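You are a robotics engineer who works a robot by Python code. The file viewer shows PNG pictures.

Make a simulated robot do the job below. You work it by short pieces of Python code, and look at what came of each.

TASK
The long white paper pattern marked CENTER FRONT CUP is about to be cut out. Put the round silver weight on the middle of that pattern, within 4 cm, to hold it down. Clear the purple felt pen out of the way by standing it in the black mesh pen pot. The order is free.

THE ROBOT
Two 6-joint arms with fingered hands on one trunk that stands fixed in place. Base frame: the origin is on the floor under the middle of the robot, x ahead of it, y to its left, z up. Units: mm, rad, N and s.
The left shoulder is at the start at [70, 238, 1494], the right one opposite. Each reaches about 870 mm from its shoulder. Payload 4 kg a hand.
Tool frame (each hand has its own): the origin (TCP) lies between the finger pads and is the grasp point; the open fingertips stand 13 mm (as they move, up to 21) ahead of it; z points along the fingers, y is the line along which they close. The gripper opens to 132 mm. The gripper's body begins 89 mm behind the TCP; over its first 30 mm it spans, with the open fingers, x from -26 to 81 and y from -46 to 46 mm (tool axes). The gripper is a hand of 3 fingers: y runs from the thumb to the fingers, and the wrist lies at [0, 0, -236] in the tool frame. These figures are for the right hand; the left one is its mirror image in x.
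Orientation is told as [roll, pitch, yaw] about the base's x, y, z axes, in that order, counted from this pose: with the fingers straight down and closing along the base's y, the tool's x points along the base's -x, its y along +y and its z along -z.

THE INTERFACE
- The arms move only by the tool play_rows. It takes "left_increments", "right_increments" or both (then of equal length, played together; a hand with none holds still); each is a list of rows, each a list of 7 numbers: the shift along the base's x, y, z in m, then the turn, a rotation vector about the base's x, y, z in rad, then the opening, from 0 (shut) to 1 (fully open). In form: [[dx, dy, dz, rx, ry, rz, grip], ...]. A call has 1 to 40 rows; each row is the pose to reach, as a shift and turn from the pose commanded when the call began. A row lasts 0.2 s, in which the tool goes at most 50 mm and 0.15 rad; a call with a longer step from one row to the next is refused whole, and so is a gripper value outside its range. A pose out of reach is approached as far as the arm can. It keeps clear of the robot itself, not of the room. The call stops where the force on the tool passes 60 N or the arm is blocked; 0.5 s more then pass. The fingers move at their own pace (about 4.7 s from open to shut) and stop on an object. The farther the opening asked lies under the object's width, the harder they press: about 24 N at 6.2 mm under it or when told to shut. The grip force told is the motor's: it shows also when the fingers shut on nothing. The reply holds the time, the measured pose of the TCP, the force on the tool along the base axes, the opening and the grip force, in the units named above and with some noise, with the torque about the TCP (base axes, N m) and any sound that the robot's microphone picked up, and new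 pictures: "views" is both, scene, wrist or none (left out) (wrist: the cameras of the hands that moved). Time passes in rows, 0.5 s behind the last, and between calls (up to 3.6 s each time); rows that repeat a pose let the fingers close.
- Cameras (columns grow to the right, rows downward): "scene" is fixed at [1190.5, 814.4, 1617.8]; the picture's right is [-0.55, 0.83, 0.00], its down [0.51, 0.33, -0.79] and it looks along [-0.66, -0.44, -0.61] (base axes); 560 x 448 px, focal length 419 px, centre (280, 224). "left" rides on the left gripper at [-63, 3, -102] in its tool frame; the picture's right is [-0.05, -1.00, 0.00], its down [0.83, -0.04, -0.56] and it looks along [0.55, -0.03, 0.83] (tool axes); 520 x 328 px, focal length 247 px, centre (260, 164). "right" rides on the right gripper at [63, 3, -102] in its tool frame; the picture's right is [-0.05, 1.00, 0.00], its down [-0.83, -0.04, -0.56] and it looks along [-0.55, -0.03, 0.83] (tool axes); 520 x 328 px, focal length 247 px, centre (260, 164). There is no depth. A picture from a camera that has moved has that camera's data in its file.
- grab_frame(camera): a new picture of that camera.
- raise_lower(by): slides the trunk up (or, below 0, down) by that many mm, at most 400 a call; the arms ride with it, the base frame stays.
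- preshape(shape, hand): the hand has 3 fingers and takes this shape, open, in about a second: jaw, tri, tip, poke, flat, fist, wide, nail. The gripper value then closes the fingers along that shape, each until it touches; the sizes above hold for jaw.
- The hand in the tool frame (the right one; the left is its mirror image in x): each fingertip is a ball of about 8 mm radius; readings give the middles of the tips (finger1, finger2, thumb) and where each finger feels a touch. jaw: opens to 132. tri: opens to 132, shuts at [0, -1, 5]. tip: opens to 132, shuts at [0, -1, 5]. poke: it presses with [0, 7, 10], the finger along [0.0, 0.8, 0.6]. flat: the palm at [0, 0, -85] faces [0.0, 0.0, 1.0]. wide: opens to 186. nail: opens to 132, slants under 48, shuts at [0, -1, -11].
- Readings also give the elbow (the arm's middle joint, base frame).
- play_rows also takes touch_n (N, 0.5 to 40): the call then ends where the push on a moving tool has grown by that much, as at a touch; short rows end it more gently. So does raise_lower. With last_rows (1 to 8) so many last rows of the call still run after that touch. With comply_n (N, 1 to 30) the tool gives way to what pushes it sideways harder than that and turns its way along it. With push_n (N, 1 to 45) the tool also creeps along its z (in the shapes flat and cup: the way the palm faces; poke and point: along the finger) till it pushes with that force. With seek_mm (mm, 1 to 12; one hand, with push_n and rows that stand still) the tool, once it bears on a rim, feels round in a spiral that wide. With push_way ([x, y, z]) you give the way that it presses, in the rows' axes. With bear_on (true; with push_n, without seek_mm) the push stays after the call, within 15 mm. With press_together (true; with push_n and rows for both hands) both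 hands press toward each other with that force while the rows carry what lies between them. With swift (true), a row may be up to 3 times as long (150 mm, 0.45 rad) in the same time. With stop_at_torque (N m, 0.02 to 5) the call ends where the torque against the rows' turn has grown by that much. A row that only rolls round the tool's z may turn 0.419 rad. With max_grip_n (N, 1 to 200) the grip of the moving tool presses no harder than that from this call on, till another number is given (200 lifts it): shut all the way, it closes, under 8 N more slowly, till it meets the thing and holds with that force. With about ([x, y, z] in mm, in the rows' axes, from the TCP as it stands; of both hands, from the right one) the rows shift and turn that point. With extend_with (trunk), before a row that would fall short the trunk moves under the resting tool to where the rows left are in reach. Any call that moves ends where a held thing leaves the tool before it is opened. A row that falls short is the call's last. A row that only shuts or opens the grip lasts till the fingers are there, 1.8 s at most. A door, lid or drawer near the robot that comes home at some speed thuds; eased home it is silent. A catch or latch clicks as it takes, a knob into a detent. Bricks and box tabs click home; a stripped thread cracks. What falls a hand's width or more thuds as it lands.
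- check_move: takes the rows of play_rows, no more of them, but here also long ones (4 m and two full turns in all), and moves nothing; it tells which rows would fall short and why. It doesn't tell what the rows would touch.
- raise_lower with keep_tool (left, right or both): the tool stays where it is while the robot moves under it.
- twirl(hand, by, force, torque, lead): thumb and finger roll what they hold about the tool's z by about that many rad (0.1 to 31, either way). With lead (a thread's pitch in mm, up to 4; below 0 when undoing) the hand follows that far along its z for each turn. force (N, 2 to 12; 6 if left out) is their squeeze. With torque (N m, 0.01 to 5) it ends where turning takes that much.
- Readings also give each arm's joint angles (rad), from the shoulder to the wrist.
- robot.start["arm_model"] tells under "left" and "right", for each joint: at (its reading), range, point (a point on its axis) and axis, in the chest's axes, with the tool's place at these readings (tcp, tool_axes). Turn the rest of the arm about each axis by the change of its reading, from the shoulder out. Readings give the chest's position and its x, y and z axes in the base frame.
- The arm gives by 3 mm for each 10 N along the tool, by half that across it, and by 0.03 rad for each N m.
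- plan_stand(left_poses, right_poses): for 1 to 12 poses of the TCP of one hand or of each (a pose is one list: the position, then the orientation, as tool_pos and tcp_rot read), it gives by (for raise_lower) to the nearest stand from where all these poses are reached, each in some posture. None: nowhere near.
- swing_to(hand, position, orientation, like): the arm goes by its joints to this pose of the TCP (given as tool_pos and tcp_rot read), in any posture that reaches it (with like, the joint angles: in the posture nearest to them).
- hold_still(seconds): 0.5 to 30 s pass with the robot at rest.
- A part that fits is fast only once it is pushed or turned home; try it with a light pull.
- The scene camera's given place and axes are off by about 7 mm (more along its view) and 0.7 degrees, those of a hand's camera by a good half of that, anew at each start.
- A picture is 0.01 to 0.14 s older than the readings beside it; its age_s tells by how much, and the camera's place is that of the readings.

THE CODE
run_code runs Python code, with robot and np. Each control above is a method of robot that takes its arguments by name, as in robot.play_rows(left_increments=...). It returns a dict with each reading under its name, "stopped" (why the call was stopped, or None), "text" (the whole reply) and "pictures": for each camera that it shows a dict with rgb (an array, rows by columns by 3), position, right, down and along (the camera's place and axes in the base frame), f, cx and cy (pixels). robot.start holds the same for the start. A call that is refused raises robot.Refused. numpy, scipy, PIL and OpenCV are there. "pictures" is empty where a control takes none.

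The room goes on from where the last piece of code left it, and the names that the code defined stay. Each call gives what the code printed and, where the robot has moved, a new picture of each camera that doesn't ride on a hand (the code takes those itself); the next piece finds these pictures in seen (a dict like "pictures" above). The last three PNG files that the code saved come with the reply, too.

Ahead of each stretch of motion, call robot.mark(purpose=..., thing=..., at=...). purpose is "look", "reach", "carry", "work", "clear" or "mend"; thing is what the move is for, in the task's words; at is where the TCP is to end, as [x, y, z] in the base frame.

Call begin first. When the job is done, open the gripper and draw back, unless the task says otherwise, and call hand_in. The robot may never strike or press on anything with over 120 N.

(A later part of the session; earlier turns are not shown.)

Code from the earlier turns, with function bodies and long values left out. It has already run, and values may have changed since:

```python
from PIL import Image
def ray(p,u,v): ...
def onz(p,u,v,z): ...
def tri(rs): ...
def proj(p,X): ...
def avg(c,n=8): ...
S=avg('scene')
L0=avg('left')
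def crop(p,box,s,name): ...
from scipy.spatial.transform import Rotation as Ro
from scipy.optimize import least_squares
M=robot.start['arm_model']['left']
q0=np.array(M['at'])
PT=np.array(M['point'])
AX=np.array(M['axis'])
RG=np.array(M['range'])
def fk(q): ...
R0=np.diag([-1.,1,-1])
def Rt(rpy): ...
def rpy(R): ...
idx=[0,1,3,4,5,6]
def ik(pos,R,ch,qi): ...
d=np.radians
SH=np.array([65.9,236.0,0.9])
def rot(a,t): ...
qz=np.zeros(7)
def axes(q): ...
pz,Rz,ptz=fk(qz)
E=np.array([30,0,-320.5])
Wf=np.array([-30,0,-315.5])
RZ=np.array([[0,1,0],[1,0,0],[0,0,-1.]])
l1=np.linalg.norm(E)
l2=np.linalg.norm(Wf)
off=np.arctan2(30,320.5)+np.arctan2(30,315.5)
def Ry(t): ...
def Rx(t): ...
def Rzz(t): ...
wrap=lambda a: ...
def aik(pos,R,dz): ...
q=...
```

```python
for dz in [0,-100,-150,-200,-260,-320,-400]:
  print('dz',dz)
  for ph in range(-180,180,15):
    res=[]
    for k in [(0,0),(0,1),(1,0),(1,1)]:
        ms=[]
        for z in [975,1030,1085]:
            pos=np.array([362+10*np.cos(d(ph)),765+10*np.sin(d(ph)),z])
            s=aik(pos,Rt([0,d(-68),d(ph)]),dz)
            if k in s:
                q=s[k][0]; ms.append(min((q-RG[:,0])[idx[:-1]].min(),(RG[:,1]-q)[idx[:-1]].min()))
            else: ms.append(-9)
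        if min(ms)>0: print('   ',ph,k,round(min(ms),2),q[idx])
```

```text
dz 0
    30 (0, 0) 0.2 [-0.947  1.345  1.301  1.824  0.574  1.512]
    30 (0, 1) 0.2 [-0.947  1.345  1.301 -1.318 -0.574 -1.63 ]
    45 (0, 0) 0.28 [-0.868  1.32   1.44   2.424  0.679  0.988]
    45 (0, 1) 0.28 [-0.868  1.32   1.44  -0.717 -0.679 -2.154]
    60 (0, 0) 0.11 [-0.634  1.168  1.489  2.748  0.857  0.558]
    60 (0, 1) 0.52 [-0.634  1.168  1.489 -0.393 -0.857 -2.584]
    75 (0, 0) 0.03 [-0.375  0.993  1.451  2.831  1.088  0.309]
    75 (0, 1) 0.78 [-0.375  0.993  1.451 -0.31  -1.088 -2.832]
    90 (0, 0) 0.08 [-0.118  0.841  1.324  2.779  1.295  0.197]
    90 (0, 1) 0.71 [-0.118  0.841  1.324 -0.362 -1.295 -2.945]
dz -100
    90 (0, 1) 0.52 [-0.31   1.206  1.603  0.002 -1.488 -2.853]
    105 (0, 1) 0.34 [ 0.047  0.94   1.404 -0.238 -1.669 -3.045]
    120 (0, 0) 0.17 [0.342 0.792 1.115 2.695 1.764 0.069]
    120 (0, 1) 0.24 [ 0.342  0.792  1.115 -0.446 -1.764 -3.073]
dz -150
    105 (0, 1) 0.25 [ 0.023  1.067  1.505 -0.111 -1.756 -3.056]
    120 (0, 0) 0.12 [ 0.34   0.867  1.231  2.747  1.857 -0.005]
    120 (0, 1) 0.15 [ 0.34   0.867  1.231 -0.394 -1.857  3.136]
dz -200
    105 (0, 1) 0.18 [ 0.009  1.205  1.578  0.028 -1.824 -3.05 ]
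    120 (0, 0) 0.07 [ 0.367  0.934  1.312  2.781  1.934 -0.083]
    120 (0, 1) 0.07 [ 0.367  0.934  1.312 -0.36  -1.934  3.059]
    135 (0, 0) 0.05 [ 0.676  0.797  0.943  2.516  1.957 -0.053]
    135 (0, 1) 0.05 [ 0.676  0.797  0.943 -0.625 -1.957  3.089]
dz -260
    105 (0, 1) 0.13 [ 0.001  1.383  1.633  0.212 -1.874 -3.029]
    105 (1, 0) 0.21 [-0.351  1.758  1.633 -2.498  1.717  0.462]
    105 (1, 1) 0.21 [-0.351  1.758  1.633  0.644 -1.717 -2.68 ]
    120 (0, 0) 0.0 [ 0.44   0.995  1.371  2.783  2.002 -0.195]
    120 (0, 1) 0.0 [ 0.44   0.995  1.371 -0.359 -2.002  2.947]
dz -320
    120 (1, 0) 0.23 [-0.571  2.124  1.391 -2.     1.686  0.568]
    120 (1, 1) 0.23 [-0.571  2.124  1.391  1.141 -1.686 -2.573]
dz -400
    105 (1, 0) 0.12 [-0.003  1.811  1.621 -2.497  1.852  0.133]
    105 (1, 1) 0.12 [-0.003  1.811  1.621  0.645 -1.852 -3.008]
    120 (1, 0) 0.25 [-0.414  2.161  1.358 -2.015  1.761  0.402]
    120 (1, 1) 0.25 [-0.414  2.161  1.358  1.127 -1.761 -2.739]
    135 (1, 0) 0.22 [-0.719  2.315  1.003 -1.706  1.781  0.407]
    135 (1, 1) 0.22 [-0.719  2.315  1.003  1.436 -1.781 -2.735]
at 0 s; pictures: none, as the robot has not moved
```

```python
import itertools
best={}
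for dz in [-100,-150,-190,-230,-300,-350,-400,-450]:
  for ph in range(60,200,10):
    for pit in [60,65,70]:
      for ro in [-15,0,15]:
        R=Rt([0,d(-pit),d(ph)])@Rzz(d(ro))
        for k in [(0,0),(1,0)]:
            ms=[];qs=[]
            for z in [975,1030,1085]:
                pos=np.array([362+10*np.cos(d(ph)),765+10*np.sin(d(ph)),z])
                s=aik(pos,R,dz)
                if k in s and s[k][0][4]<0:
                    q=s[k][0]; ms.append(min((q-RG[:,0])[idx[:-1]].min(),(RG[:,1]-q)[idx[:-1]].min()));qs.append(q)
                else: ms.append(-9)
            if min(ms)>0.0: best.setdefault((dz,k),[]).append((round(min(ms),2),ph,pit,ro,qs[0][idx],qs[-1][idx]))
for k,v in best.items():
    print(k)
    for r in sorted(v,key=lambda r:-r[0])[:3]: print('   ',*r)
    for r in sorted([r for r in v if r[3]==0 and r[2]>60],key=lambda r:-r[0])[:4]: print('  *',*r)
for dz in [-350,-400,-450]:
    print('dz',dz)
    for n,p,o in [('st',[387,488,1128],[0,0,0]),('w',[502,417,865],[0,0,d(20)]),('w+',[502,417,930],[0,0,d(20)]),('pat',[430,660,865],[0,0,d(43)]),('penT',[570,583,860],[0,0,d(43.6)]),('penC',[517,532,860],[0,0,d(43.6)])]:
        for k,(q,m,el) in aik(p,Rt(o),dz).items():
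            if k==(1,0): print('  ',n,k,q[idx],round(m,2),el.round())
```

```text
(-230, (1, 0))
    0.14 110 60 -15 [-1.016  2.129  1.393 -1.967  1.225  1.123] [-0.509  1.909  1.525 -2.183  1.559  0.833]
    0.14 110 60 0 [-1.016  2.129  1.393 -1.967  1.225  0.861] [-0.509  1.909  1.525 -2.183  1.559  0.571]
    0.14 110 60 15 [-1.016  2.129  1.393 -1.967  1.225  0.599] [-0.509  1.909  1.525 -2.183  1.559  0.309]
  * 0.05 110 65 0 [-1.1    2.186  1.378 -1.974  1.252  0.934] [-0.603  1.965  1.531 -2.196  1.563  0.653]
(-300, (1, 0))
    0.3 110 60 -15 [-0.688  1.981  1.492 -2.11   1.441  0.948] [-0.265  1.859  1.544 -2.254  1.709  0.648]
    0.3 110 60 0 [-0.688  1.981  1.492 -2.11   1.441  0.686] [-0.265  1.859  1.544 -2.254  1.709  0.387]
    0.3 110 60 15 [-0.688  1.981  1.492 -2.11   1.441  0.424] [-0.265  1.859  1.544 -2.254  1.709  0.125]
  * 0.29 110 65 0 [-0.78   2.04   1.49  -2.119  1.451  0.768] [-0.339  1.891  1.562 -2.29   1.718  0.452]
  * 0.28 110 70 0 [-0.872  2.096  1.48  -2.124  1.468  0.843] [-0.418  1.926  1.573 -2.321  1.728  0.519]
  * 0.2 120 65 0 [-0.952  2.194  1.308 -1.824  1.419  0.787] [-0.586  2.111  1.385 -1.966  1.645  0.58 ]
  * 0.12 120 70 0 [-1.029  2.237  1.29  -1.833  1.444  0.836] [-0.651  2.137  1.389 -1.997  1.665  0.629]
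(-350, (1, 0))
    0.32 120 60 -15 [-0.697  2.102  1.36  -1.883  1.516  0.906] [-0.422  2.107  1.356 -1.936  1.688  0.693]
    0.32 120 60 0 [-0.697  2.102  1.36  -1.883  1.516  0.644] [-0.422  2.107  1.356 -1.936  1.688  0.432]
    0.32 120 60 15 [-0.697  2.102  1.36  -1.883  1.516  0.382] [-0.422  2.107  1.356 -1.936  1.688  0.17 ]
  * 0.3 120 65 0 [-0.77   2.141  1.359 -1.903  1.533  0.7  ] [-0.47   2.12   1.377 -1.986  1.709  0.478]
  * 0.28 120 70 0 [-0.844  2.179  1.352 -1.92   1.552  0.751] [-0.523  2.135  1.391 -2.033  1.732  0.523]
  * 0.24 110 65 0 [-0.56   1.949  1.538 -2.214  1.589  0.623] [-0.221  1.91   1.555 -2.291  1.772  0.342]
  * 0.22 110 70 0 [-0.652  2.002  1.538 -2.225  1.599  0.7  ] [-0.277  1.921  1.575 -2.349  1.792  0.391]
(-400, (1, 0))
    0.29 120 60 -15 [-0.549  2.084  1.374 -1.926  1.612  0.81 ] [-0.359  2.157  1.311 -1.912  1.721  0.596]
    0.29 120 60 0 [-0.549  2.084  1.374 -1.926  1.612  0.548] [-0.359  2.157  1.311 -1.912  1.721  0.335]
    0.29 120 60 15 [-0.549  2.084  1.374 -1.926  1.612  0.286] [-0.359  2.157  1.311 -1.912  1.721  0.073]
  * 0.26 120 65 0 [-0.613  2.113  1.383 -1.958  1.629  0.601] [-0.392  2.16   1.342 -1.977  1.745  0.378]
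  * 0.25 130 65 0 [-0.804  2.237  1.169 -1.708  1.622  0.607] [-0.593  2.269  1.123 -1.77   1.753  0.402]
  * 0.24 120 70 0 [-0.68   2.141  1.386 -1.987  1.648  0.65 ] [-0.43   2.162  1.367 -2.039  1.771  0.418]
  * 0.23 130 70 0 [-0.866  2.262  1.163 -1.735  1.643  0.641] [-0.631  2.276  1.142 -1.823  1.775  0.436]
(-450, (1, 0))
    0.27 120 60 -15 [-0.44   2.1    1.362 -1.937  1.678  0.713] [-0.328  2.226  1.237 -1.87   1.734  0.494]
    0.27 120 60 0 [-0.44   2.1    1.362 -1.937  1.678  0.451] [-0.328  2.226  1.237 -1.87   1.734  0.233]
    0.27 120 60 15 [-0.44   2.1    1.362 -1.937  1.678  0.189] [-0.328  2.226  1.237 -1.87   1.734 -0.029]
  * 0.25 120 65 0 [-0.49   2.116  1.38  -1.984  1.699  0.499] [-0.347  2.22   1.28  -1.946  1.759  0.275]
  * 0.23 130 65 0 [-0.689  2.239  1.166 -1.749  1.693  0.521] [-0.548  2.314  1.051 -1.768  1.782  0.291]
  * 0.22 110 65 0 [-0.239  1.901  1.558 -2.296  1.765  0.362] [-0.134  2.08   1.464 -2.157  1.766  0.185]
  * 0.22 120 70 0 [-0.545  2.133  1.393 -2.028  1.721  0.544] [-0.371  2.214  1.316 -2.022  1.786  0.313]
dz -350
   st (1, 0) [ 0.147  2.169  1.722 -0.96   1.632 -1.446] 0.38 [  73.  503. 1328.]
   w (1, 0) [-0.748  2.542  1.675 -0.661  0.739 -1.135] 0.02 [ 271.  419. 1319.]
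   w+ (1, 0) [-0.593  2.538  1.682 -0.652  0.888 -1.14 ] 0.03 [ 242.  420. 1347.]
   pat (1, 0) [-0.643  1.976  1.212 -0.968  1.104 -1.19 ] 0.51 [ 169.  532. 1228.]
   penT (1, 0) [-1.186  2.483  0.791 -0.261  1.104 -1.313] -0.03 [ 315.  434. 1212.]
   penC (1, 0) [-0.86   2.378  1.328 -0.614  0.9   -1.024] 0.19 [ 264.  459. 1273.]
dz -400
   st (1, 0) [ 0.114  2.318  1.601 -0.822  1.664 -1.548] 0.25 [  74.  473. 1315.]
   w (1, 0) [-0.626  2.536  1.684 -0.659  0.853 -1.136] 0.03 [ 248.  420. 1291.]
   w+ (1, 0) [-0.495  2.553  1.659 -0.618  1.003 -1.164] 0.01 [ 222.  416. 1315.]
   pat (1, 0) [-0.484  1.961  1.223 -1.045  1.243 -1.16 ] 0.6 [ 153.  534. 1189.]
   penT (1, 0) [-1.073  2.477  0.811 -0.324  1.184 -1.286] 0.08 [ 305.  436. 1189.]
   penC (1, 0) [-0.738  2.37   1.341 -0.657  1.008 -0.999] 0.2 [ 246.  461. 1245.]
dz -450
   st (1, 0) [ 0.072  2.44   1.453 -0.711  1.732 -1.648] 0.13 [  82.  445. 1291.]
   w (1, 0) [-0.522  2.547  1.668 -0.63   0.969 -1.155] 0.02 [ 228.  418. 1260.]
   w+ (1, 0) [-0.417  2.582  1.611 -0.569  1.119 -1.198] -0.02 [ 207.  408. 1281.]
   pat (1, 0) [-0.381  1.987  1.205 -1.053  1.356 -1.162] 0.58 [ 145.  531. 1154.]
   penT (1, 0) [-0.988  2.483  0.788 -0.359  1.282 -1.277] 0.08 [ 298.  434. 1159.]
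   penC (1, 0) [-0.638  2.379  1.326 -0.665  1.118 -0.997] 0.19 [ 232.  459. 1213.]
at 0 s; pictures: none, as the robot has not moved
```

```python
def rows_to(p0,Ra,p1,Rb,g0,g1,n):
    rv=Ro.from_matrix(Rb@Ra.T).as_rotvec();out=[]
    for i in range(1,n+1):
        t=i/n;s=t*t*(3-2*t)
        out.append([*((np.array(p1)-p0)*s/1000),*(rv*s),g0+(g1-g0)*t])
    return out
p0=np.array([387.3,488.1,1128.3])
rows=rows_to(p0,Rt([0,0,0]),[502,417,925+170],Rt([0,0,d(20)]),1,0.55,8)
rows+= [[.115,-.071,(858+170-1128.3)/1000,0,0,d(20),.5],[.043,.172,(858+170-1128.3)/1000,0,0,d(40),.5],[.183,.095,(960+170-1128.3)/1000,0,0,d(43.6),.5]]
r=robot.check_move(left_increments=rows);print(r)
def afk(q,dz):
    sh=SH+np.array([3.4,1.9,1494+dz]);Ra=Ry(-q[0])@Rx(q[1]);Rb=Ra@Ry(-q[3]);el=sh+Ra@E;w=el+Rb@Wf
    R=Rb@Rzz(q[4])@Ry(-q[5])@Rzz(q[6])@RZ
    return w+236.3*R[:,2],R,el,w
dz=-270
qa=aik([570,583,930],Rt([0,0,d(43.6)]),dz)[(0,0)][0]
for ph in [105,110]:
    qb=aik([362+10*np.cos(d(ph)),765+10*np.sin(d(ph)),1095],Rt([0,d(-68),d(ph)]),dz)[(1,0)][0]
    print(qa,qb)
    for t in np.linspace(0,1,11):
        p,R,el,w=afk(qa+(qb-qa)*t,dz);print(round(t,1),p.round(),np.degrees(rpy(R)).round(),'cap',(p+120*R[:,0]).round(),'el',el.round(),'w',w.round())
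```

```text
{'stopped': None, 'text': 'every row is in reach\nleft fingertips at the last pose, as now bent (base frame): [[524.0, 644.0, 1126.0], [506.0, 628.0, 1126.0], [618.0, 528.0, 1127.0]]', 'every row is in reach': '', 'left fingertips at the last pose, as now bent (base frame)': [[524.0, 644.0, 1126.0], [506.0, 628.0, 1126.0], [618.0, 528.0, 1127.0]], 'pictures': {}}
[ 0.979  0.656  0.     0.781 -2.78   1.845 -1.276] [-0.237  1.697  0.     1.643 -2.57   1.777  0.36 ]
0.0 [570. 583. 930.] [ 0.  0. 44.] cap [483. 500. 930.] el [ 297.  433. 1108.] w [ 570.  583. 1166.]
0.1 [524. 637. 920.] [ 5. -3. 55.] cap [455. 538. 914.] el [ 264.  459. 1096.] w [ 534.  615. 1155.]
0.2 [477. 684. 921.] [ 9. -8. 66.] cap [428. 576. 905.] el [ 231.  482. 1091.] w [ 499.  639. 1152.]
0.3 [435. 725. 933.] [ 13. -15.  74.] cap [403. 613. 903.] el [ 198.  502. 1094.] w [ 469.  655. 1156.]
0.4 [398. 757. 953.] [ 15. -22.  81.] cap [381. 648. 907.] el [ 168.  519. 1104.] w [ 445.  662. 1164.]
0.5 [369. 781. 979.] [ 16. -31.  87.] cap [364. 678. 918.] el [ 142.  534. 1121.] w [ 427.  662. 1175.]
0.6 [ 350.  797. 1008.] [ 15. -39.  92.] cap [352. 704. 932.] el [ 121.  545. 1143.] w [ 416.  654. 1185.]
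0.7 [ 340.  803. 1037.] [ 13. -48.  95.] cap [348. 722. 949.] el [ 107.  553. 1170.] w [ 411.  639. 1193.]
0.8 [ 340.  801. 1063.] [ 10. -55.  99.] cap [350. 734. 965.] el [  99.  557. 1199.] w [ 410.  619. 1196.]
0.9 [ 347.  791. 1083.] [  6. -62. 102.] cap [359. 737. 977.] el [ 100.  558. 1228.] w [ 413.  593. 1193.]
1.0 [ 359.  775. 1095.] [  0. -68. 105.] cap [371. 731. 984.] el [ 108.  556. 1257.] w [ 416.  563. 1184.]
[ 0.979  0.656  0.     0.781 -2.78   1.845 -1.276] [-0.456  1.927  0.     1.564 -2.286  1.686  0.549]
0.0 [570. 583. 930.] [ 0.  0. 44.] cap [483. 500. 930.] el [ 297.  433. 1108.] w [ 570.  583. 1166.]
0.1 [513. 645. 913.] [ 5. -2. 57.] cap [448. 544. 908.] el [ 258.  464. 1095.] w [ 525.  625. 1149.]
0.2 [457. 699. 913.] [10. -7. 69.] cap [414. 588. 898.] el [ 218.  491. 1093.] w [ 483.  658. 1144.]
0.3 [406. 745. 927.] [ 13. -14.  79.] cap [383. 631. 897.] el [ 180.  514. 1101.] w [ 446.  679. 1150.]
0.4 [363. 780. 952.] [ 15. -22.  87.] cap [357. 670. 906.] el [ 147.  532. 1120.] w [ 418.  690. 1163.]
0.5 [334. 805. 985.] [ 15. -31.  93.] cap [339. 703. 922.] el [ 121.  546. 1147.] w [ 401.  690. 1180.]
0.6 [ 317.  819. 1020.] [ 14. -40.  98.] cap [330. 728. 943.] el [ 105.  555. 1180.] w [ 395.  681. 1195.]
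0.7 [ 314.  822. 1052.] [ 12. -48. 102.] cap [331. 744. 963.] el [  99.  558. 1216.] w [ 398.  663. 1206.]
0.8 [ 323.  815. 1078.] [  8. -56. 105.] cap [341. 750. 979.] el [ 104.  557. 1252.] w [ 408.  637. 1209.]
0.9 [ 339.  799. 1093.] [  4. -63. 108.] cap [356. 746. 986.] el [ 120.  550. 1285.] w [ 421.  605. 1202.]
1.0 [ 359.  774. 1095.] [  0. -68. 110.] cap [374. 732. 984.] el [ 145.  538. 1312.] w [ 434.  569. 1184.]
at 0 s; pictures: scene
```

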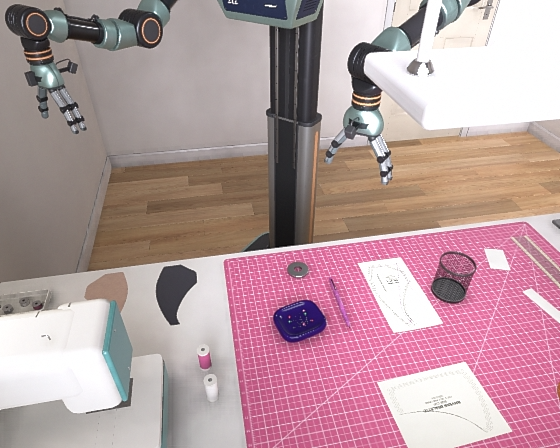

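```python
def chk(poses,dz,pc=p0,Rc=Rt([0,0,0])):
    rows=[[*((np.array(p)-[0,0,dz]-pc)/1000),*Ro.from_matrix(Rt(d(o))@Rc.T).as_rotvec(),.5] for p,o in poses]
    try: return robot.check_move(left_increments=rows)['text'].split('left fingertips')[0]
    except robot.Refused as e: return 'REF '+str(e)
for dz in [-380,-400]:
    seq=[([502,417,925],[0,0,25]),([502,417,858],[0,0,25]),([502,417,890],[0,0,25]),([430,660,890],[0,0,40]),([430,660,858],[0,0,40]),([570,583,920],[0,0,43.6]),([570,583,856],[0,0,43.6]),([560,590,950],[0,-5,48]),([460,680,1060],[0,-40,85]),([358,774,1090],[0,-67,117]),([358,774,975],[0,-67,117])]
    print(dz,chk(seq,dz))
for y in [425,420,415,410,405,400]:
    print(y,chk([([502,y,925],[0,0,25]),([502,y,858],[0,0,25])],-380))
```

```text
-380 every row is in reach

-400 every row is in reach

425 every row is in reach

420 every row is in reach

415 every row is in reach

410 every row is in reach

405 every row is in reach

400 every row is in reach
at 0 s; pictures: scene
```

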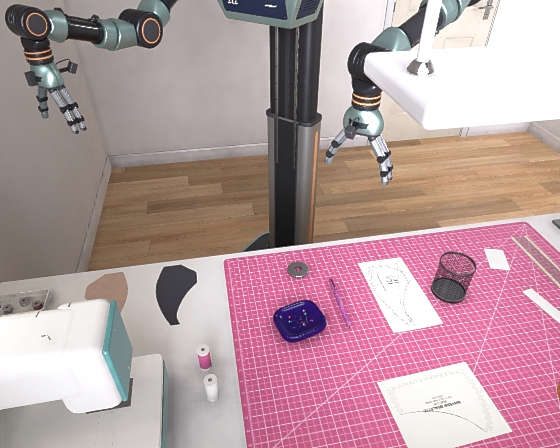

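```python
for y in [395,390,380,360]:
    print(y,chk([([502,y,925],[0,0,25]),([502,y,858],[0,0,25])],-380))
print(chk([([387.3,488.1,1128.3+k],[0,0,0]) for k in range(20,240,20)],0))
print(chk([([502,417,1128.3+k],[0,0,20]) for k in range(0,240,20)],0))
print(chk([([470,440,1128.3+k],[0,0,20]) for k in range(0,240,20)],0))
for k in range(0,240,40):
    for p in [[387.3,488.1,1128.3+k],[470,440,1128.3+k]]:
        s=aik(p,Rt([0,0,0]),0);print(p,s.get((1,0)))
```

```text
395 left hand would fall short: row 1, 2 (row 1: joint 2 at its end (1 is at the shoulder); short by 5.0 mm and 0.017 rad; no clear posture reaches the last pose from here; it does with the tool turned by [-0.244, -0.105, 0.0] rad about the base axes; with extend_with the robot looks for a place from which the rows are in reach)

390 left hand would fall short: row 1, 2 (row 1: joint 2 at its end (1 is at the shoulder); short by 10.0 mm and 0.017 rad; no clear posture reaches the last pose from here; it does with the tool turned by [-0.244, -0.105, 0.0] rad about the base axes; with extend_with the robot looks for a place from which the rows are in reach)

380 left hand would fall short: row 1, 2 (row 1: joint 2 at its end (1 is at the shoulder); short by 20.0 mm and 0.035 rad; no clear posture reaches the last pose from here; it does with the tool turned by [-0.244, -0.105, 0.0] rad about the base axes; with extend_with the robot looks for a place from which the rows are in reach)

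360 left hand would fall short: row 1, 2 (row 1: joint 2 at its end (1 is at the shoulder); short by 40.0 mm and 0.07 rad; no clear posture reaches the last pose from here; it does with the tool turned by [-0.244, -0.105, 0.0] rad about the base axes; with extend_with the robot looks for a place from which the rows are in reach)

left hand would fall short: row 1, 2, 3, 4, 5, 6, 7, 8, 9, 10, 11 (row 1: the arm can't take that pose from this posture; short by 18.0 mm and 0.0 rad; the last pose is in reach with the trunk moved by -50.0 mm; with extend_with the robot looks for a place from which the rows are in reach)

left hand would fall short: row 2, 3, 4, 5, 6, 7, 8, 9, 10, 11, 12 (row 2: joint 5 at its end (1 is at the shoulder); short by 15.0 mm and 0.0 rad; another posture of the arm reaches the last pose; with extend_with the robot looks for a place from which the rows are in reach)

every row is in reach

[387.3, 488.1, 1128.3] (array([-0.533,  1.766,  0.   ,  1.874, -1.562,  1.006, -1.217]), np.float64(0.6187323446014781), array([ 126.703,  552.325, 1533.137]))
[470, 440, 1128.3] (array([-0.918,  2.44 ,  0.   ,  1.689, -0.818,  0.567, -1.429]), np.float64(0.1254559025208657), array([ 282.05 ,  444.719, 1619.733]))
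[387.3, 488.1, 1168.3] None
[470, 440, 1168.3] (array([-0.79 ,  2.401,  0.   ,  1.732, -0.872,  0.669, -1.395]), np.float64(0.1647860182487917), array([ 258.394,  454.186, 1640.103]))
[387.3, 488.1, 1208.3] None
[470, 440, 1208.3] (array([-0.669,  2.373,  0.   ,  1.76 , -0.894,  0.774, -1.383]), np.float64(0.19252886283420567), array([ 235.742,  460.664, 1657.053]))
[387.3, 488.1, 1248.3] None
[470, 440, 1248.3] (array([-0.559,  2.36 ,  0.   ,  1.771, -0.889,  0.877, -1.387]), np.float64(0.20522582387659227), array([ 215.445,  463.572, 1671.914]))
[387.3, 488.1, 1288.3] None
[470, 440, 1288.3] (array([-0.463,  2.365,  0.   ,  1.768, -0.862,  0.973, -1.404]), np.float64(0.20110943961261496), array([ 198.175,  462.633, 1685.967]))
[387.3, 488.1, 1328.3] None
[470, 440, 1328.3] (array([-0.382,  2.385,  0.   ,  1.748, -0.817,  1.063, -1.432]), np.float64(0.18076616439517457), array([ 183.998,  457.938, 1699.956]))
at 0 s; pictures: scene
```

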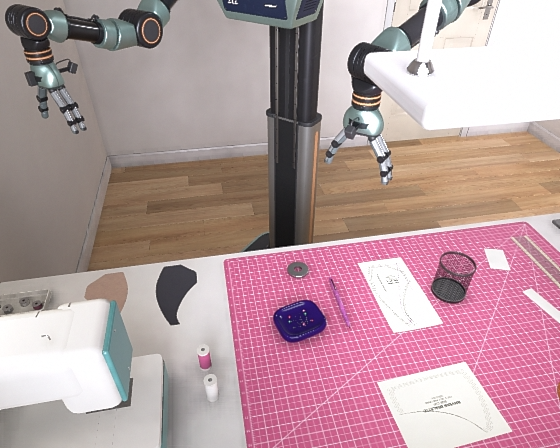

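```python
print(chk([([387.3+(486-387.3)*s,488.1+(428-488.1)*s,1128.3+15*s],[0,0,20*s]) for s in [.04,.15,.32,.5,.68,.85,.96,1]]+[([486,428,1143+k],[0,0,20]) for k in range(20,220,20)],0))
def show(r,keys=None):
    print('stopped:',r['stopped'])
    print('\n'.join(l for l in r['text'].split('\n') if not l.startswith('right_')))
robot.mark(purpose='reach',thing='round silver weight',at=[502,417,866])
r=robot.preshape(shape='nail',hand='left');show(r)
r=robot.raise_lower(by=-190);show(r)
L1=avg('left',4);crop(L1,(0,0,520,328),2,'a.png')
```

```text
every row is in reach

stopped: None
time_s: 0.9
left_tool_pos: [387.2, 488.0, 1128.2]
left_tcp_rot: [-0.001, 0.003, 0.0]
left_wrist_force: [-0.3, 0.4, -0.3]
left_ft_torque: [0.0, -0.01, -0.02]
left_width: 131.8
left_gripper_force: 0.1
left_shape: nail
left_fingertips: [[-11.7, 74.6, 4.6], [12.1, 73.9, 4.9], [0.2, -75.4, 3.6]]
left_joint angles: [-0.415, 1.602, 0.0, 1.892, -1.679, 1.168, -1.22]
left_elbow: [102.1, 557.7, 1493.1]
trunk travel left (down, up): [-940.0, 0.0]
chest position: [3.4, 1.9, 1494.0]
chest axes: [[1.0, 0.0, -0.0027], [0.0, 1.0, -0.0012], [0.0027, 0.0012, 1.0]]
stopped: None
time_s: 3.6
left_tool_pos: [386.0, 487.4, 938.5]
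left_tcp_rot: [-0.001, 0.004, 0.0]
left_wrist_force: [-0.4, -0.5, 0.3]
left_ft_torque: [0.02, 0.0, 0.01]
left_width: 131.8
left_gripper_force: 0.1
left_shape: nail
left_fingertips: [[-11.7, 74.6, 4.6], [12.1, 73.9, 4.9], [0.2, -75.4, 3.6]]
left_joint angles: [-0.408, 1.599, 0.0, 1.894, -1.681, 1.176, -1.22]
left_elbow: [96.3, 557.1, 1300.5]
trunk travel left (down, up): [-750.0, 190.0]
chest position: [4.3, 1.5, 1302.1]
chest axes: [[1.0, 0.0, -0.0026], [0.0, 1.0, -0.001], [0.0026, 0.001, 1.0]]
at 4 s; pictures: scene, a.png
```

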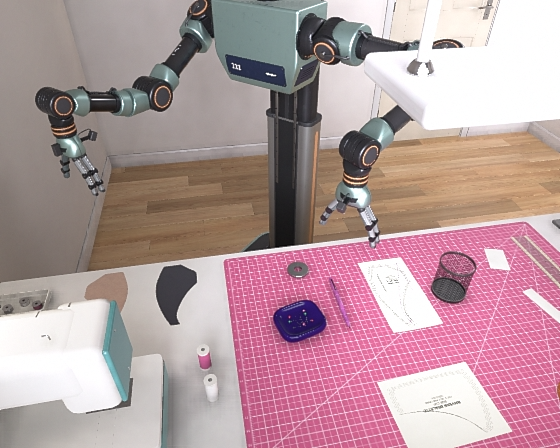

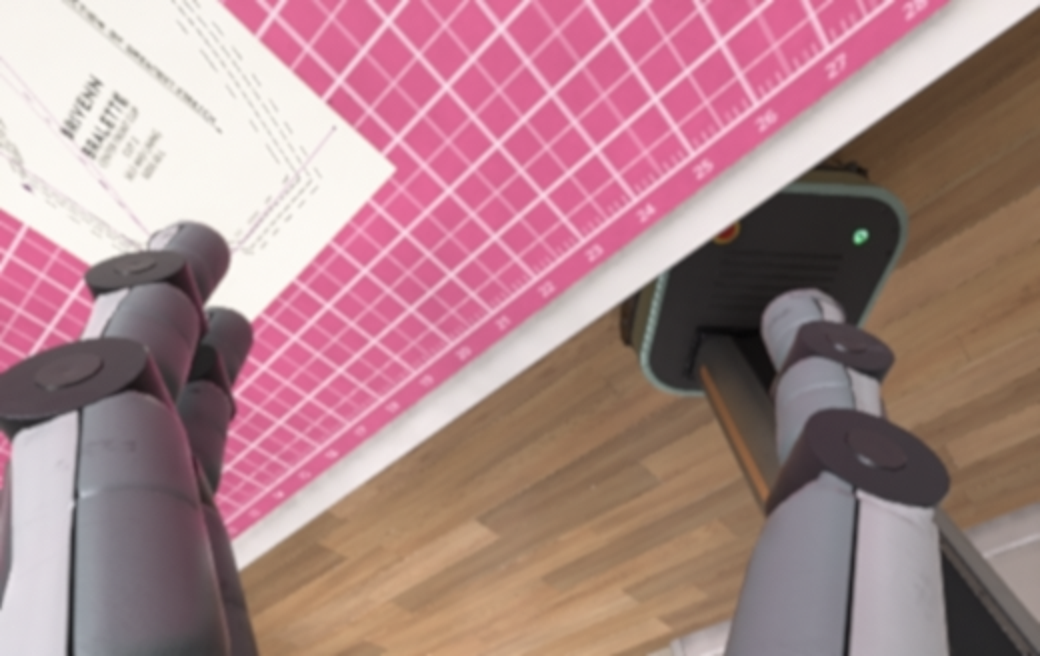

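```python
print('corner',tri([ray(L1,396/2,170/2),ray(L0,1131/5,226/5),ray(S,358,263.25)]))
print('3in',np.linalg.norm(onz(L1,633/2,197/2,858)-onz(L1,826/2,48/2,858)))
pc=np.array(r['left_tool_pos']);Rc=Rt([0,0,0])
tgt=np.array([486,428,953.]);Rn=Rt([0,0,d(20)])
rows=rows_to(pc,Rc,tgt,Rn,0.6,0.55,9)
ext=rows+[[rows[-1][0],rows[-1][1],rows[-1][2]+k/1000,*rows[-1][3:]] for k in range(20,220,20)]
t=robot.check_move(left_increments=ext)['text'];print(t)
if t.startswith('every'):
    r=robot.play_rows(left_increments=rows);show(r);pc=tgt;Rc=Rn
    L2=avg('left',4);crop(L2,(0,0,520,328),2,'a.png')
crop(L1,(10,20,110,110),8,'b.png')
```

```text
corner (array([392.483, 533.699, 857.213]), [np.float64(2.2059107040676165), np.float64(1.0523644154413594), np.float64(2.6663092531226913)])
3in 74.68294158909708
left hand would fall short: row 10, 11, 12, 13, 14, 15, 16, 17, 18, 19 (row 10: joint 5 at its end (1 is at the shoulder); short by 20.0 mm and 0.0 rad; another posture of the arm reaches the last pose; with extend_with the robot looks for a place from which the rows are in reach)
left fingertips at the last pose, as now bent (base frame): [[469.0, 501.0, 1149.0], [447.0, 493.0, 1149.0], [509.0, 357.0, 1150.0]]
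at 4 s; pictures: scene, b.png
```

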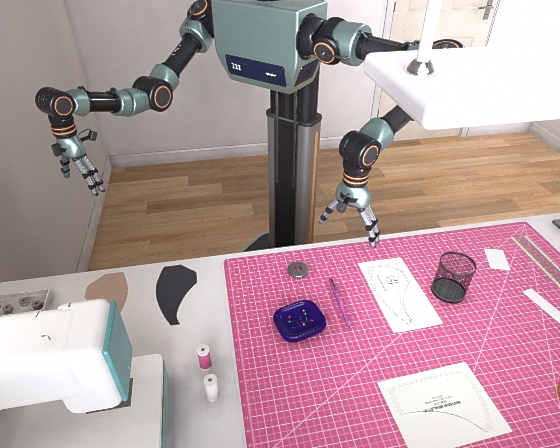

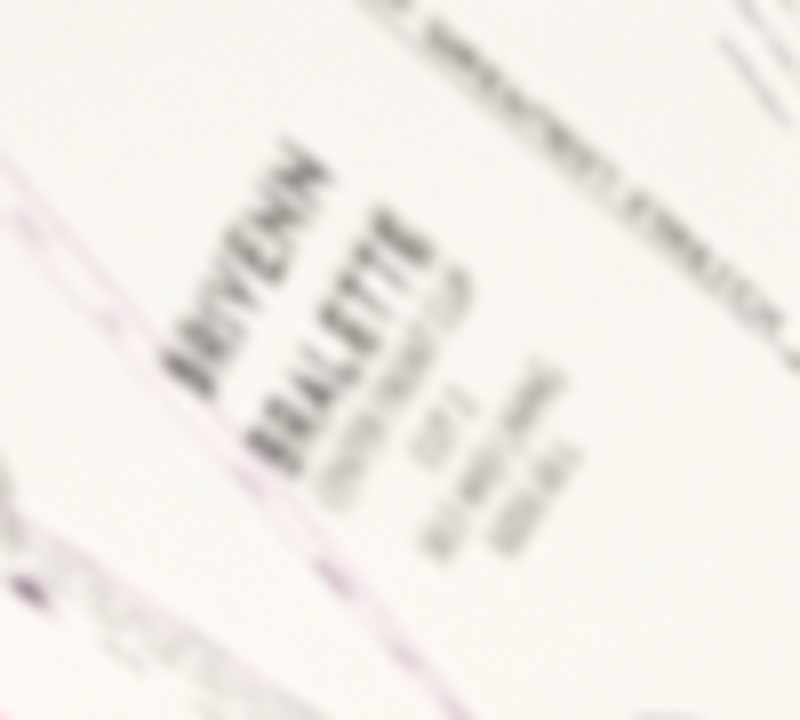

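```python
qa=np.array(r['left_joint angles'])
tgt=np.array([497,421,950.])
qb=aik(tgt,Rn,-192)[(1,0)][0];print(qb)
for t in np.linspace(0,1,6):
    p,R,el,w=afk(qa+(qb-qa)*t,-192);print(round(t,1),p.round(),np.degrees(rpy(R)).round(),'el',el.round(),'w',w.round())
for tg in [[490,424,945],[486,428,945],[486,428,938]]:
    print([aik(tg,Rn,z)[(1,0)][0][:2] for z in [-192,-250,-300,-390]])
```

```text
[-0.939  2.556  0.     1.631 -0.635  0.582 -1.161]
0.0 [383. 487. 939.] [-0. -0. -0.] el [ 100.  558. 1299.] w [ 383.  487. 1175.]
0.2 [384. 492. 949.] [-1.  3.  4.] el [ 130.  551. 1349.] w [ 396.  497. 1185.]
0.4 [399. 489. 959.] [-1.  4.  8.] el [ 168.  532. 1390.] w [ 415.  496. 1194.]
0.6 [425. 477. 964.] [-1.  4. 13.] el [ 212.  502. 1419.] w [ 440.  484. 1199.]
0.8 [459. 455. 961.] [-0.  3. 17.] el [ 259.  463. 1435.] w [ 469.  459. 1197.]
1.0 [497. 421. 950.] [ 0.  0. 20.] el [ 303.  415. 1437.] w [ 497.  421. 1186.]
[array([-0.938,  2.533]), array([-0.768,  2.495]), array([-0.636,  2.48 ]), array([-0.445,  2.502])]
[array([-0.929,  2.512]), array([-0.757,  2.472]), array([-0.623,  2.456]), array([-0.431,  2.479])]
[array([-0.95 ,  2.518]), array([-0.777,  2.475]), array([-0.641,  2.457]), array([-0.443,  2.475])]
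at 4 s; pictures: none, as the robot has not moved
```

```python
tgt=np.array([490,425,942.])
qb=aik(tgt,Rn,-192)[(1,0)][0]
r=robot.swing_to(hand='left',position=tgt.tolist(),orientation=[0,0,float(d(20))],like=qb.tolist());show(r)
pc=tgt;Rc=Rn
L2=avg('left',4);crop(L2,(0,0,520,328),2,'a.png')
print(robot.check_move(left_increments=[[0,0,k/1000,0,0,0,1] for k in range(20,220,20)])['text'])
```

```text
stopped: None
time_s: 7.0
left_tool_pos: [489.3, 426.0, 941.8]
left_tcp_rot: [0.0, -0.001, 0.351]
left_wrist_force: [-0.2, -0.6, -0.1]
left_ft_torque: [-0.04, 0.03, 0.01]
left_width: 131.8
left_gripper_force: 0.0
left_shape: nail
left_fingertips: [[-11.7, 74.6, 4.6], [12.1, 73.9, 4.9], [0.2, -75.4, 3.6]]
left_joint angles: [-0.937, 2.522, 0.0, 1.662, -0.702, 0.559, -1.122]
left_elbow: [297.5, 426.0, 1437.0]
trunk travel left (down, up): [-750.0, 190.0]
chest position: [4.0, 0.8, 1304.5]
chest axes: [[1.0, 0.0, -0.0034], [0.0, 1.0, -0.0006], [0.0034, 0.0006, 1.0]]
every row is in reach
left fingertips at the last pose, as now bent (base frame): [[476.0, 499.0, 1137.0], [453.0, 490.0, 1137.0], [516.0, 355.0, 1138.0]]
at 7 s; pictures: scene, a.png
```

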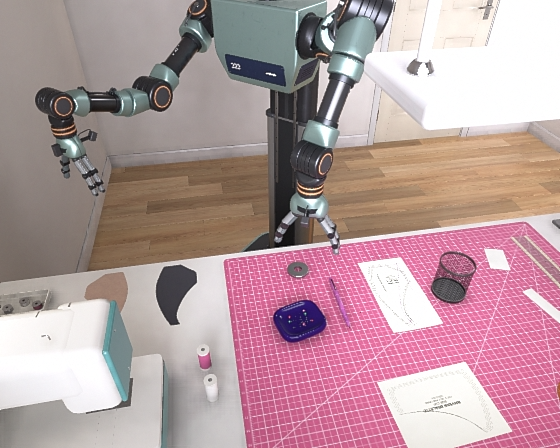

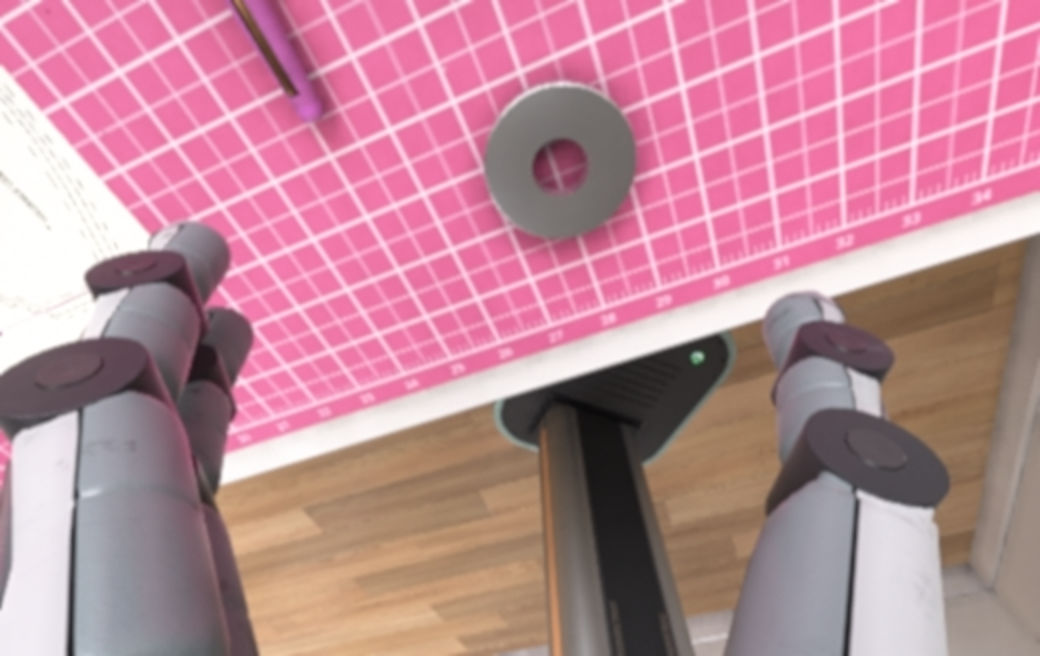

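```python
import cv2
for z in [852,855,858]:
    print(z,np.linalg.norm(onz(L2,498/2,340/2,z)-onz(L2,986/2,180/2,z))/8)
crop(L2,(230,30,330,130),10,'a.png')
crop(L2,(60,100,140,190),10,'b.png')
crop(L2,(370,135,450,200),10,'c.png')
def tips(r):
    R=Rt(r['left_tcp_rot']);return np.array(r['left_tool_pos'])+np.array(r['left_fingertips'])@R.T
print(proj(L2,tips(r)), [8*247/((t-L2['position'])@L2['along']) for t in tips(r)])
print(proj(seen['scene'],tips(r)))
```

```text
852 26.12694421142262
855 25.72291930093671
858 25.318894390450787
[[ 98.781 120.655]
 [114.472 162.304]
 [401.458 156.412]] [np.float64(16.907276570997816), np.float64(15.158710913627019), np.float64(15.534038539936045)]
[[333.695 253.354]
 [334.652 247.244]
 [275.35  241.011]]
at 7 s; pictures: a.png, b.png, c.png
```

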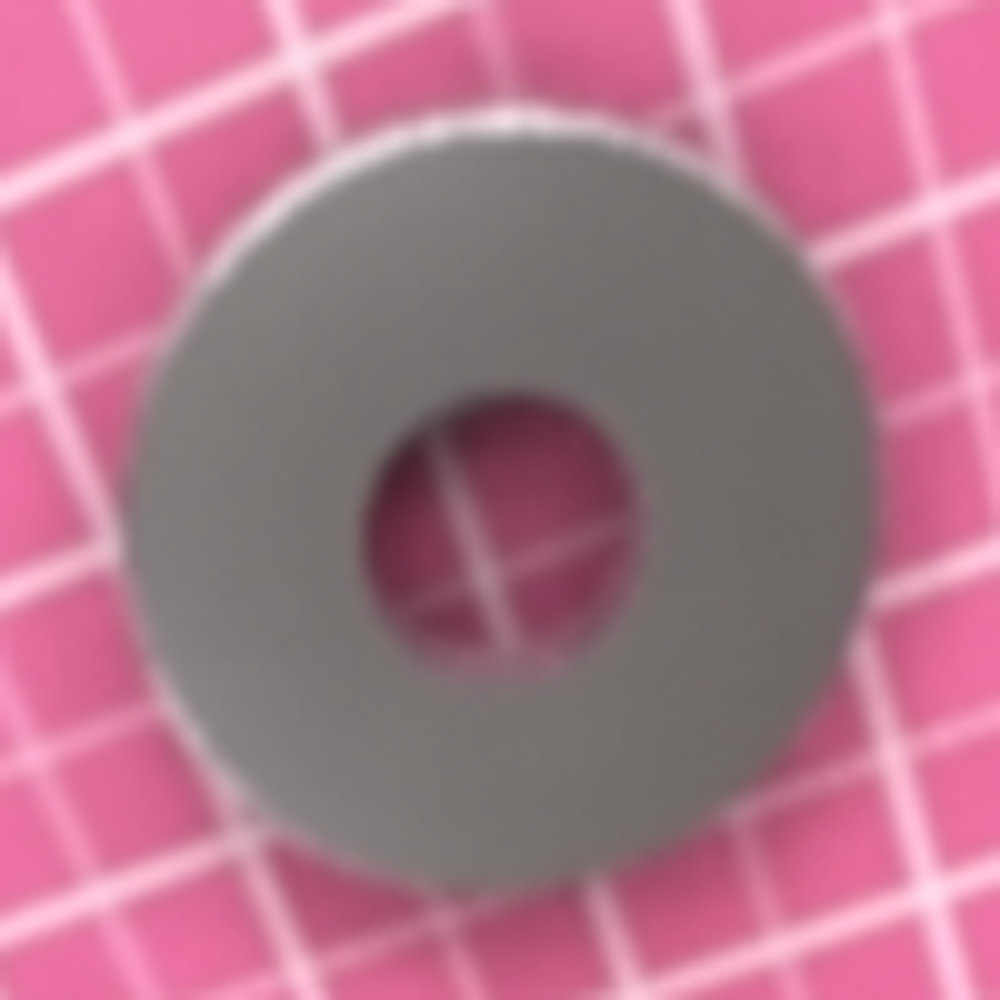

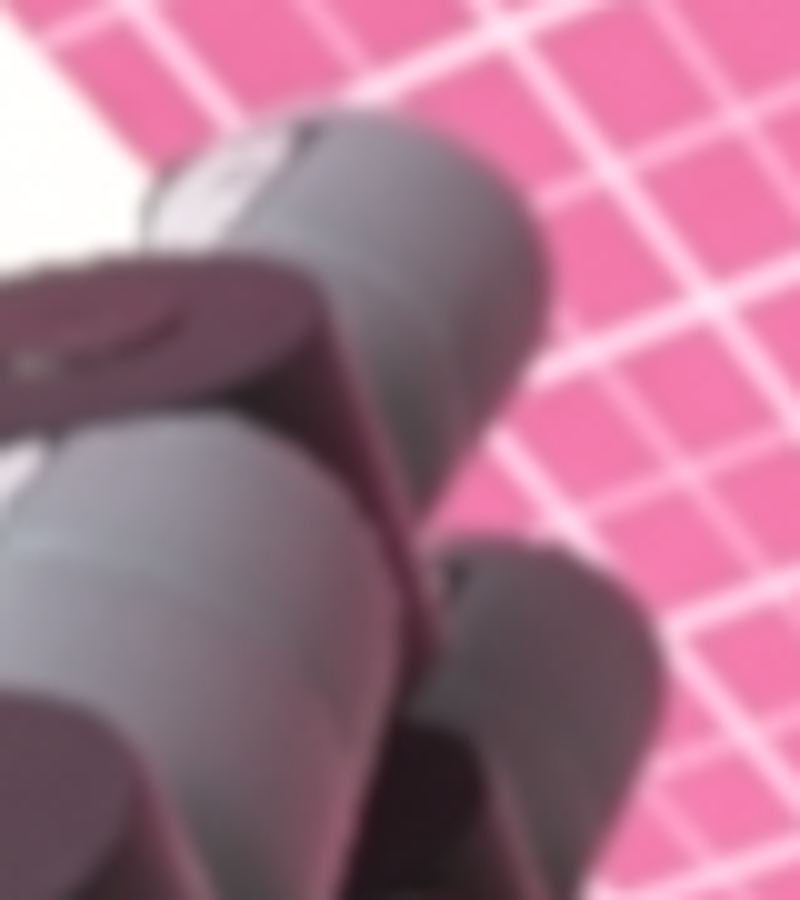

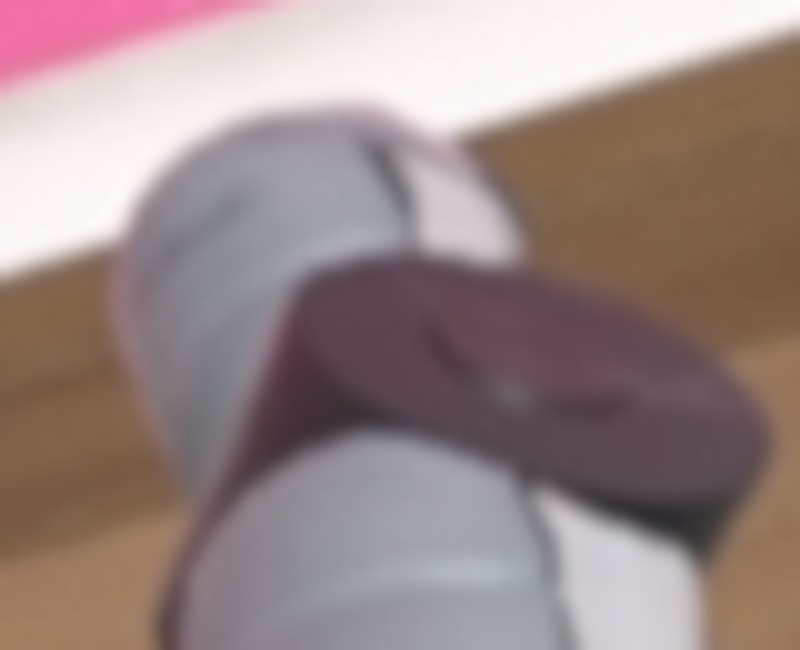

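```python
Rtool=Rt(r['left_tcp_rot']);ptool=np.array(r['left_tool_pos'])
def corr(p,x):
    C=np.array([p['right'],p['down'],p['along']]).T
    q=dict(p);q['position']=p['position']+C@x[:3];C2=C@Ro.from_rotvec(x[3:]).as_matrix()
    q['right'],q['down'],q['along']=C2.T
    return q
obs=np.array([[96,129],[109.5,170],[400.5,162.5]]);T2=tips(r)
def f(x): return np.r_[((proj(corr(L2,x),T2)-obs)/1.5).ravel(),x[:3]/2.5,x[3:]/d(0.25)]
X=least_squares(f,np.zeros(6)).x;print(X,f(X))
rim=np.array([(125,510),(160,360),(250,240),(370,165),(510,135),(650,158),(770,230),(850,340),(880,480),(850,640),(760,790),(620,872),(480,895),(340,865),(220,770),(150,640)])/10+[230,30]
def circ(pts):
    A=np.c_[2*pts[:,:2],np.ones(len(pts))];s=np.linalg.lstsq(A,(pts[:,:2]**2).sum(1),rcond=None)[0]
    return s[:2],2*np.sqrt(s[2]+s[0]**2+s[1]**2)
for nm,x in [('raw',np.zeros(6)),('corr',X)]:
    c=corr(L2,x)
    print(nm,[np.linalg.norm(onz(c,498/2,340/2,z)-onz(c,986/2,180/2,z))/8 for z in (853,856,859)])
    print(tri([ray(corr(L1,x),396/2,170/2),ray(corr(L0,x),1131/5,226/5)]),tri([ray(corr(L1,x),826/2,48/2),ray(c,549/2,323/2)]))
    for z in [860,863]:
        print(z,circ(np.array([onz(c,*u,z) for u in rim])),'cap end',onz(c,314/2,120/2,z))
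```

```text
[ 1.055 -3.425  0.986  0.002  0.001  0.002] [-0.734 -0.481  1.094 -0.334 -0.14   0.43   0.422 -1.37   0.395  0.345
  0.145  0.457]
raw [np.float64(25.99226924126064), np.float64(25.588244330774724), np.float64(25.18421942028881)]
(array([392.215, 533.419, 852.342]), [np.float64(1.01080012724608), np.float64(1.010800127245959)]) (array([439.809, 387.779, 856.073]), [np.float64(0.1998158580031936), np.float64(0.19981585800325427)])
860 (array([505.805, 413.713]), np.float64(55.95608791219724)) cap end [487.257 501.356 860.   ]
863 (array([506.492, 414.279]), np.float64(55.053570365234656)) cap end [488.243 500.509 863.   ]
corr [np.float64(25.637781562325554), np.float64(25.233571873715817), np.float64(24.829362185106078)]
(array([395.556, 531.739, 851.631]), [np.float64(0.9844964652822104), np.float64(0.9844964652821674)]) (array([442.534, 387.251, 853.61 ]), [np.float64(0.3768305205047956), np.float64(0.3768305205046845)])
860 (array([509.308, 414.044]), np.float64(55.11383212073319)) cap end [491.179 500.375 860.   ]
863 (array([509.989, 414.612]), np.float64(54.211710936147036)) cap end [492.157 499.53  863.   ]
at 7 s; pictures: none, as the robot has not moved
```

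```python
robot.mark(purpose='reach',thing='round silver weight',at=[508,414,866])
r=robot.raise_lower(by=-190,keep_tool='left');show(r)
if r['stopped'] is None:
    pc=np.array(r['left_tool_pos']);Rc=Rt(r['left_tcp_rot'])
    tgt=np.array([508.5,414,890.])
    rows=rows_to(pc,Rc,tgt,Rn,0.49,0.49,11)
    t=robot.check_move(left_increments=rows)['text'];print(t)
    if t.startswith('every'):
        r=robot.play_rows(left_increments=rows);show(r);pc=tgt;Rc=Rn
        L3=avg('left',4);crop(L3,(0,0,520,328),2,'a.png')
```

```text
stopped: None
time_s: 10.5
left_tool_pos: [490.2, 426.0, 942.7]
left_tcp_rot: [-0.001, -0.001, 0.35]
left_wrist_force: [-0.1, -0.6, 0.4]
left_ft_torque: [0.03, -0.01, 0.0]
left_width: 131.8
left_gripper_force: 0.1
left_shape: nail
left_fingertips: [[-11.7, 74.6, 4.6], [12.1, 73.9, 4.9], [0.2, -75.4, 3.6]]
left_joint angles: [-0.449, 2.478, 0.0, 1.719, -0.716, 1.005, -1.114]
left_elbow: [205.7, 431.6, 1329.1]
trunk travel left (down, up): [-560.0, 380.0]
chest position: [2.9, 0.5, 1114.4]
chest axes: [[1.0, 0.0, -0.0031], [0.0, 1.0, -0.0008], [0.0031, 0.0008, 1.0]]
every row is in reach
left fingertips at the last pose, as now bent (base frame): [[494.0, 487.0, 884.0], [472.0, 478.0, 884.0], [534.0, 342.0, 885.0]]
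stopped: None
time_s: 12.9
left_tool_pos: [508.1, 413.0, 890.8]
left_tcp_rot: [-0.001, 0.001, 0.35]
left_wrist_force: [0.8, -0.1, -0.5]
left_ft_torque: [0.05, 0.06, 0.04]
left_width: 64.4
left_gripper_force: 0.0
left_shape: nail
left_fingertips: [[-12.4, 39.5, -0.1], [11.8, 39.7, 0.1], [0.9, -40.3, -1.0]]
left_joint angles: [-0.618, 2.552, 0.0, 1.681, -0.639, 0.862, -1.141]
left_elbow: [251.4, 418.0, 1316.1]
left joints allow a turn about the tool's z of: [1.745, -4.014]
trunk travel left (down, up): [-560.0, 380.0]
chest position: [3.0, 0.5, 1114.4]
chest axes: [[1.0, 0.0, -0.0032], [0.0, 1.0, -0.0008], [0.0032, 0.0008, 1.0]]
at 13 s; pictures: scene, a.png
```

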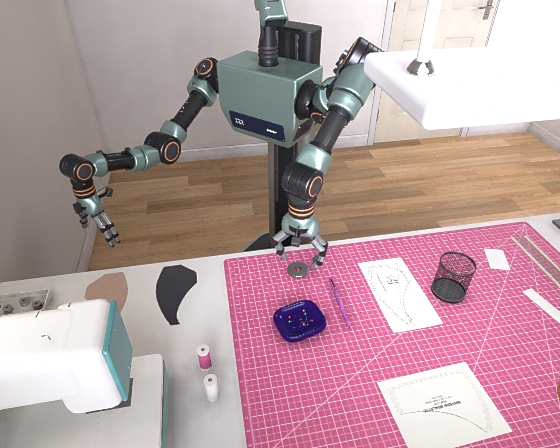

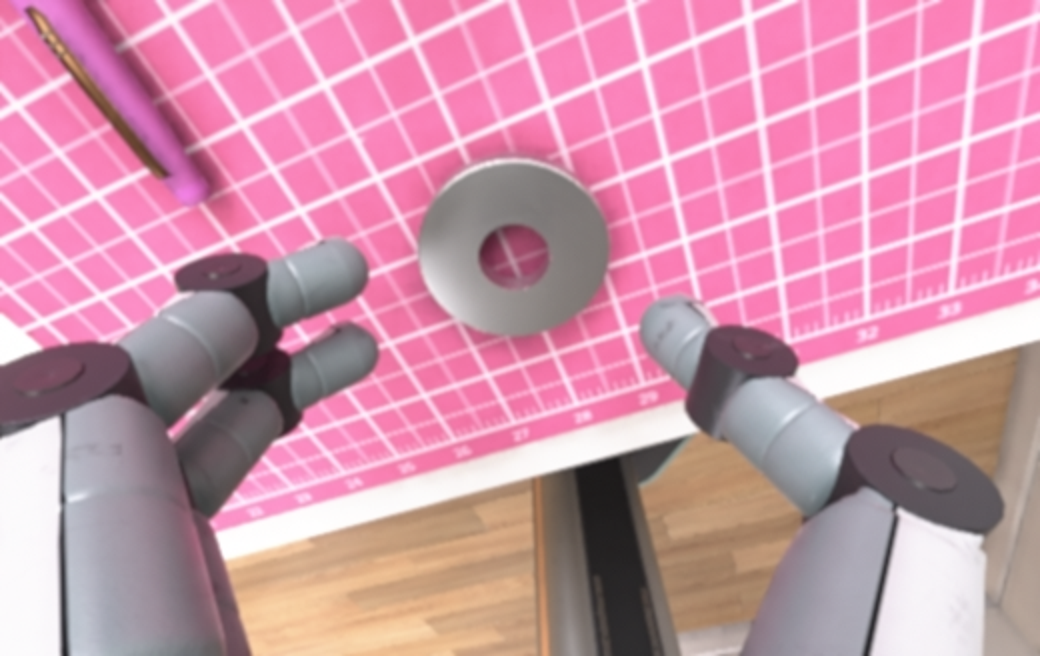

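```python
T3=tips(r)
obs3=np.array([[336,271],[350,352],[670,327]])/2
print(proj(L3,T3),proj(corr(L3,X),T3),obs3)
def f(x): return np.r_[((proj(corr(L2,x),T2)-obs)/3).ravel(),((proj(corr(L3,x),T3)-obs3)/1).ravel(),x[:3]/2.5,x[3:]/d(0.25)]
X=least_squares(f,np.zeros(6)).x;print(X,f(X))
def rimpts(p,c0):
    hsv=cv2.cvtColor(p['rgb'],cv2.COLOR_RGB2HSV)
    m=((hsv[...,1]<45)&(hsv[...,2]<235)).astype(np.uint8)
    m=cv2.morphologyEx(m,cv2.MORPH_OPEN,np.ones((5,5),np.uint8))
    n,lab=cv2.connectedComponents(m);mm=(lab==lab[c0[1],c0[0]]).astype(np.uint8)
    return cv2.findContours(mm,cv2.RETR_EXTERNAL,cv2.CHAIN_APPROX_NONE)[0][0][:,0]+.5
rim3=rimpts(L3,(290,120))
c3=corr(L3,X);c2=corr(L2,X)
print('grid pt',tri([ray(c2,230+49.1,30+57.2),ray(c3,514/2,264/2)]),tri([ray(c2,913/2,204/2),ray(c3,956/2,287/2)]))
print('hole',tri([ray(c2,230+50.2,30+53.8),ray(c3,514.5/2,257/2)]))
for z in [859,862]:
    print(z,circ(np.array([onz(c3,*u,z) for u in rim3])),circ(np.array([onz(c2,*u,z) for u in rim])))
from PIL import ImageDraw
def overlay(p,box,s,name,balls=[],pts=[]):
    im=Image.fromarray(p['rgb']).crop(box).resize((int((box[2]-box[0])*s),int((box[3]-box[1])*s)),Image.BICUBIC);D=ImageDraw.Draw(im)
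    for b in balls:
        u=(proj(p,b)-box[:2])*s;rr=8*p['f']/((b-p['position'])@p['along'])*s
        D.ellipse([u[0]-rr,u[1]-rr,u[0]+rr,u[1]+rr],outline='lime')
    for b in pts:
        u=(proj(p,b)-box[:2])*s;D.ellipse([u[0]-2,u[1]-2,u[0]+2,u[1]+2],fill='cyan')
    im.save(name)
overlay(c3,(120,60,380,210),5,'a.png',list(T3)+list(T3-[0,0,27]))
```

```text
[[176.663 130.681]
 [182.86  173.692]
 [344.638 163.797]] [[173.354 138.565]
 [180.004 181.11 ]
 [343.001 171.075]] [[168.  135.5]
 [175.  176. ]
 [335.  163.5]]
[ 4.148 -1.156 -1.081  0.    -0.001  0.006] [-1.459 -1.459 -0.451 -1.494 -2.669 -1.504  0.418 -1.301  0.7    0.48
  0.686  2.284  1.659 -0.462 -0.432  0.092 -0.177  1.4  ]
grid pt (array([505.025, 409.657, 852.532]), [np.float64(0.7929212269718061), np.float64(0.7929212269718989)]) (array([549.654, 252.445, 832.366]), [np.float64(0.35510704614176236), np.float64(0.35510704614177685)])
hole (array([508.274, 410.617, 854.79 ]), [np.float64(0.996538847029502), np.float64(0.9965388470295458)])
859 (array([510.397, 412.682]), np.float64(55.07408495835657)) (array([508.653, 410.049]), np.float64(56.34678753469853))
862 (array([511.728, 413.202]), np.float64(53.83514077143115)) (array([509.339, 410.618]), np.float64(55.444118250158525))
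at 13 s; pictures: a.png
```

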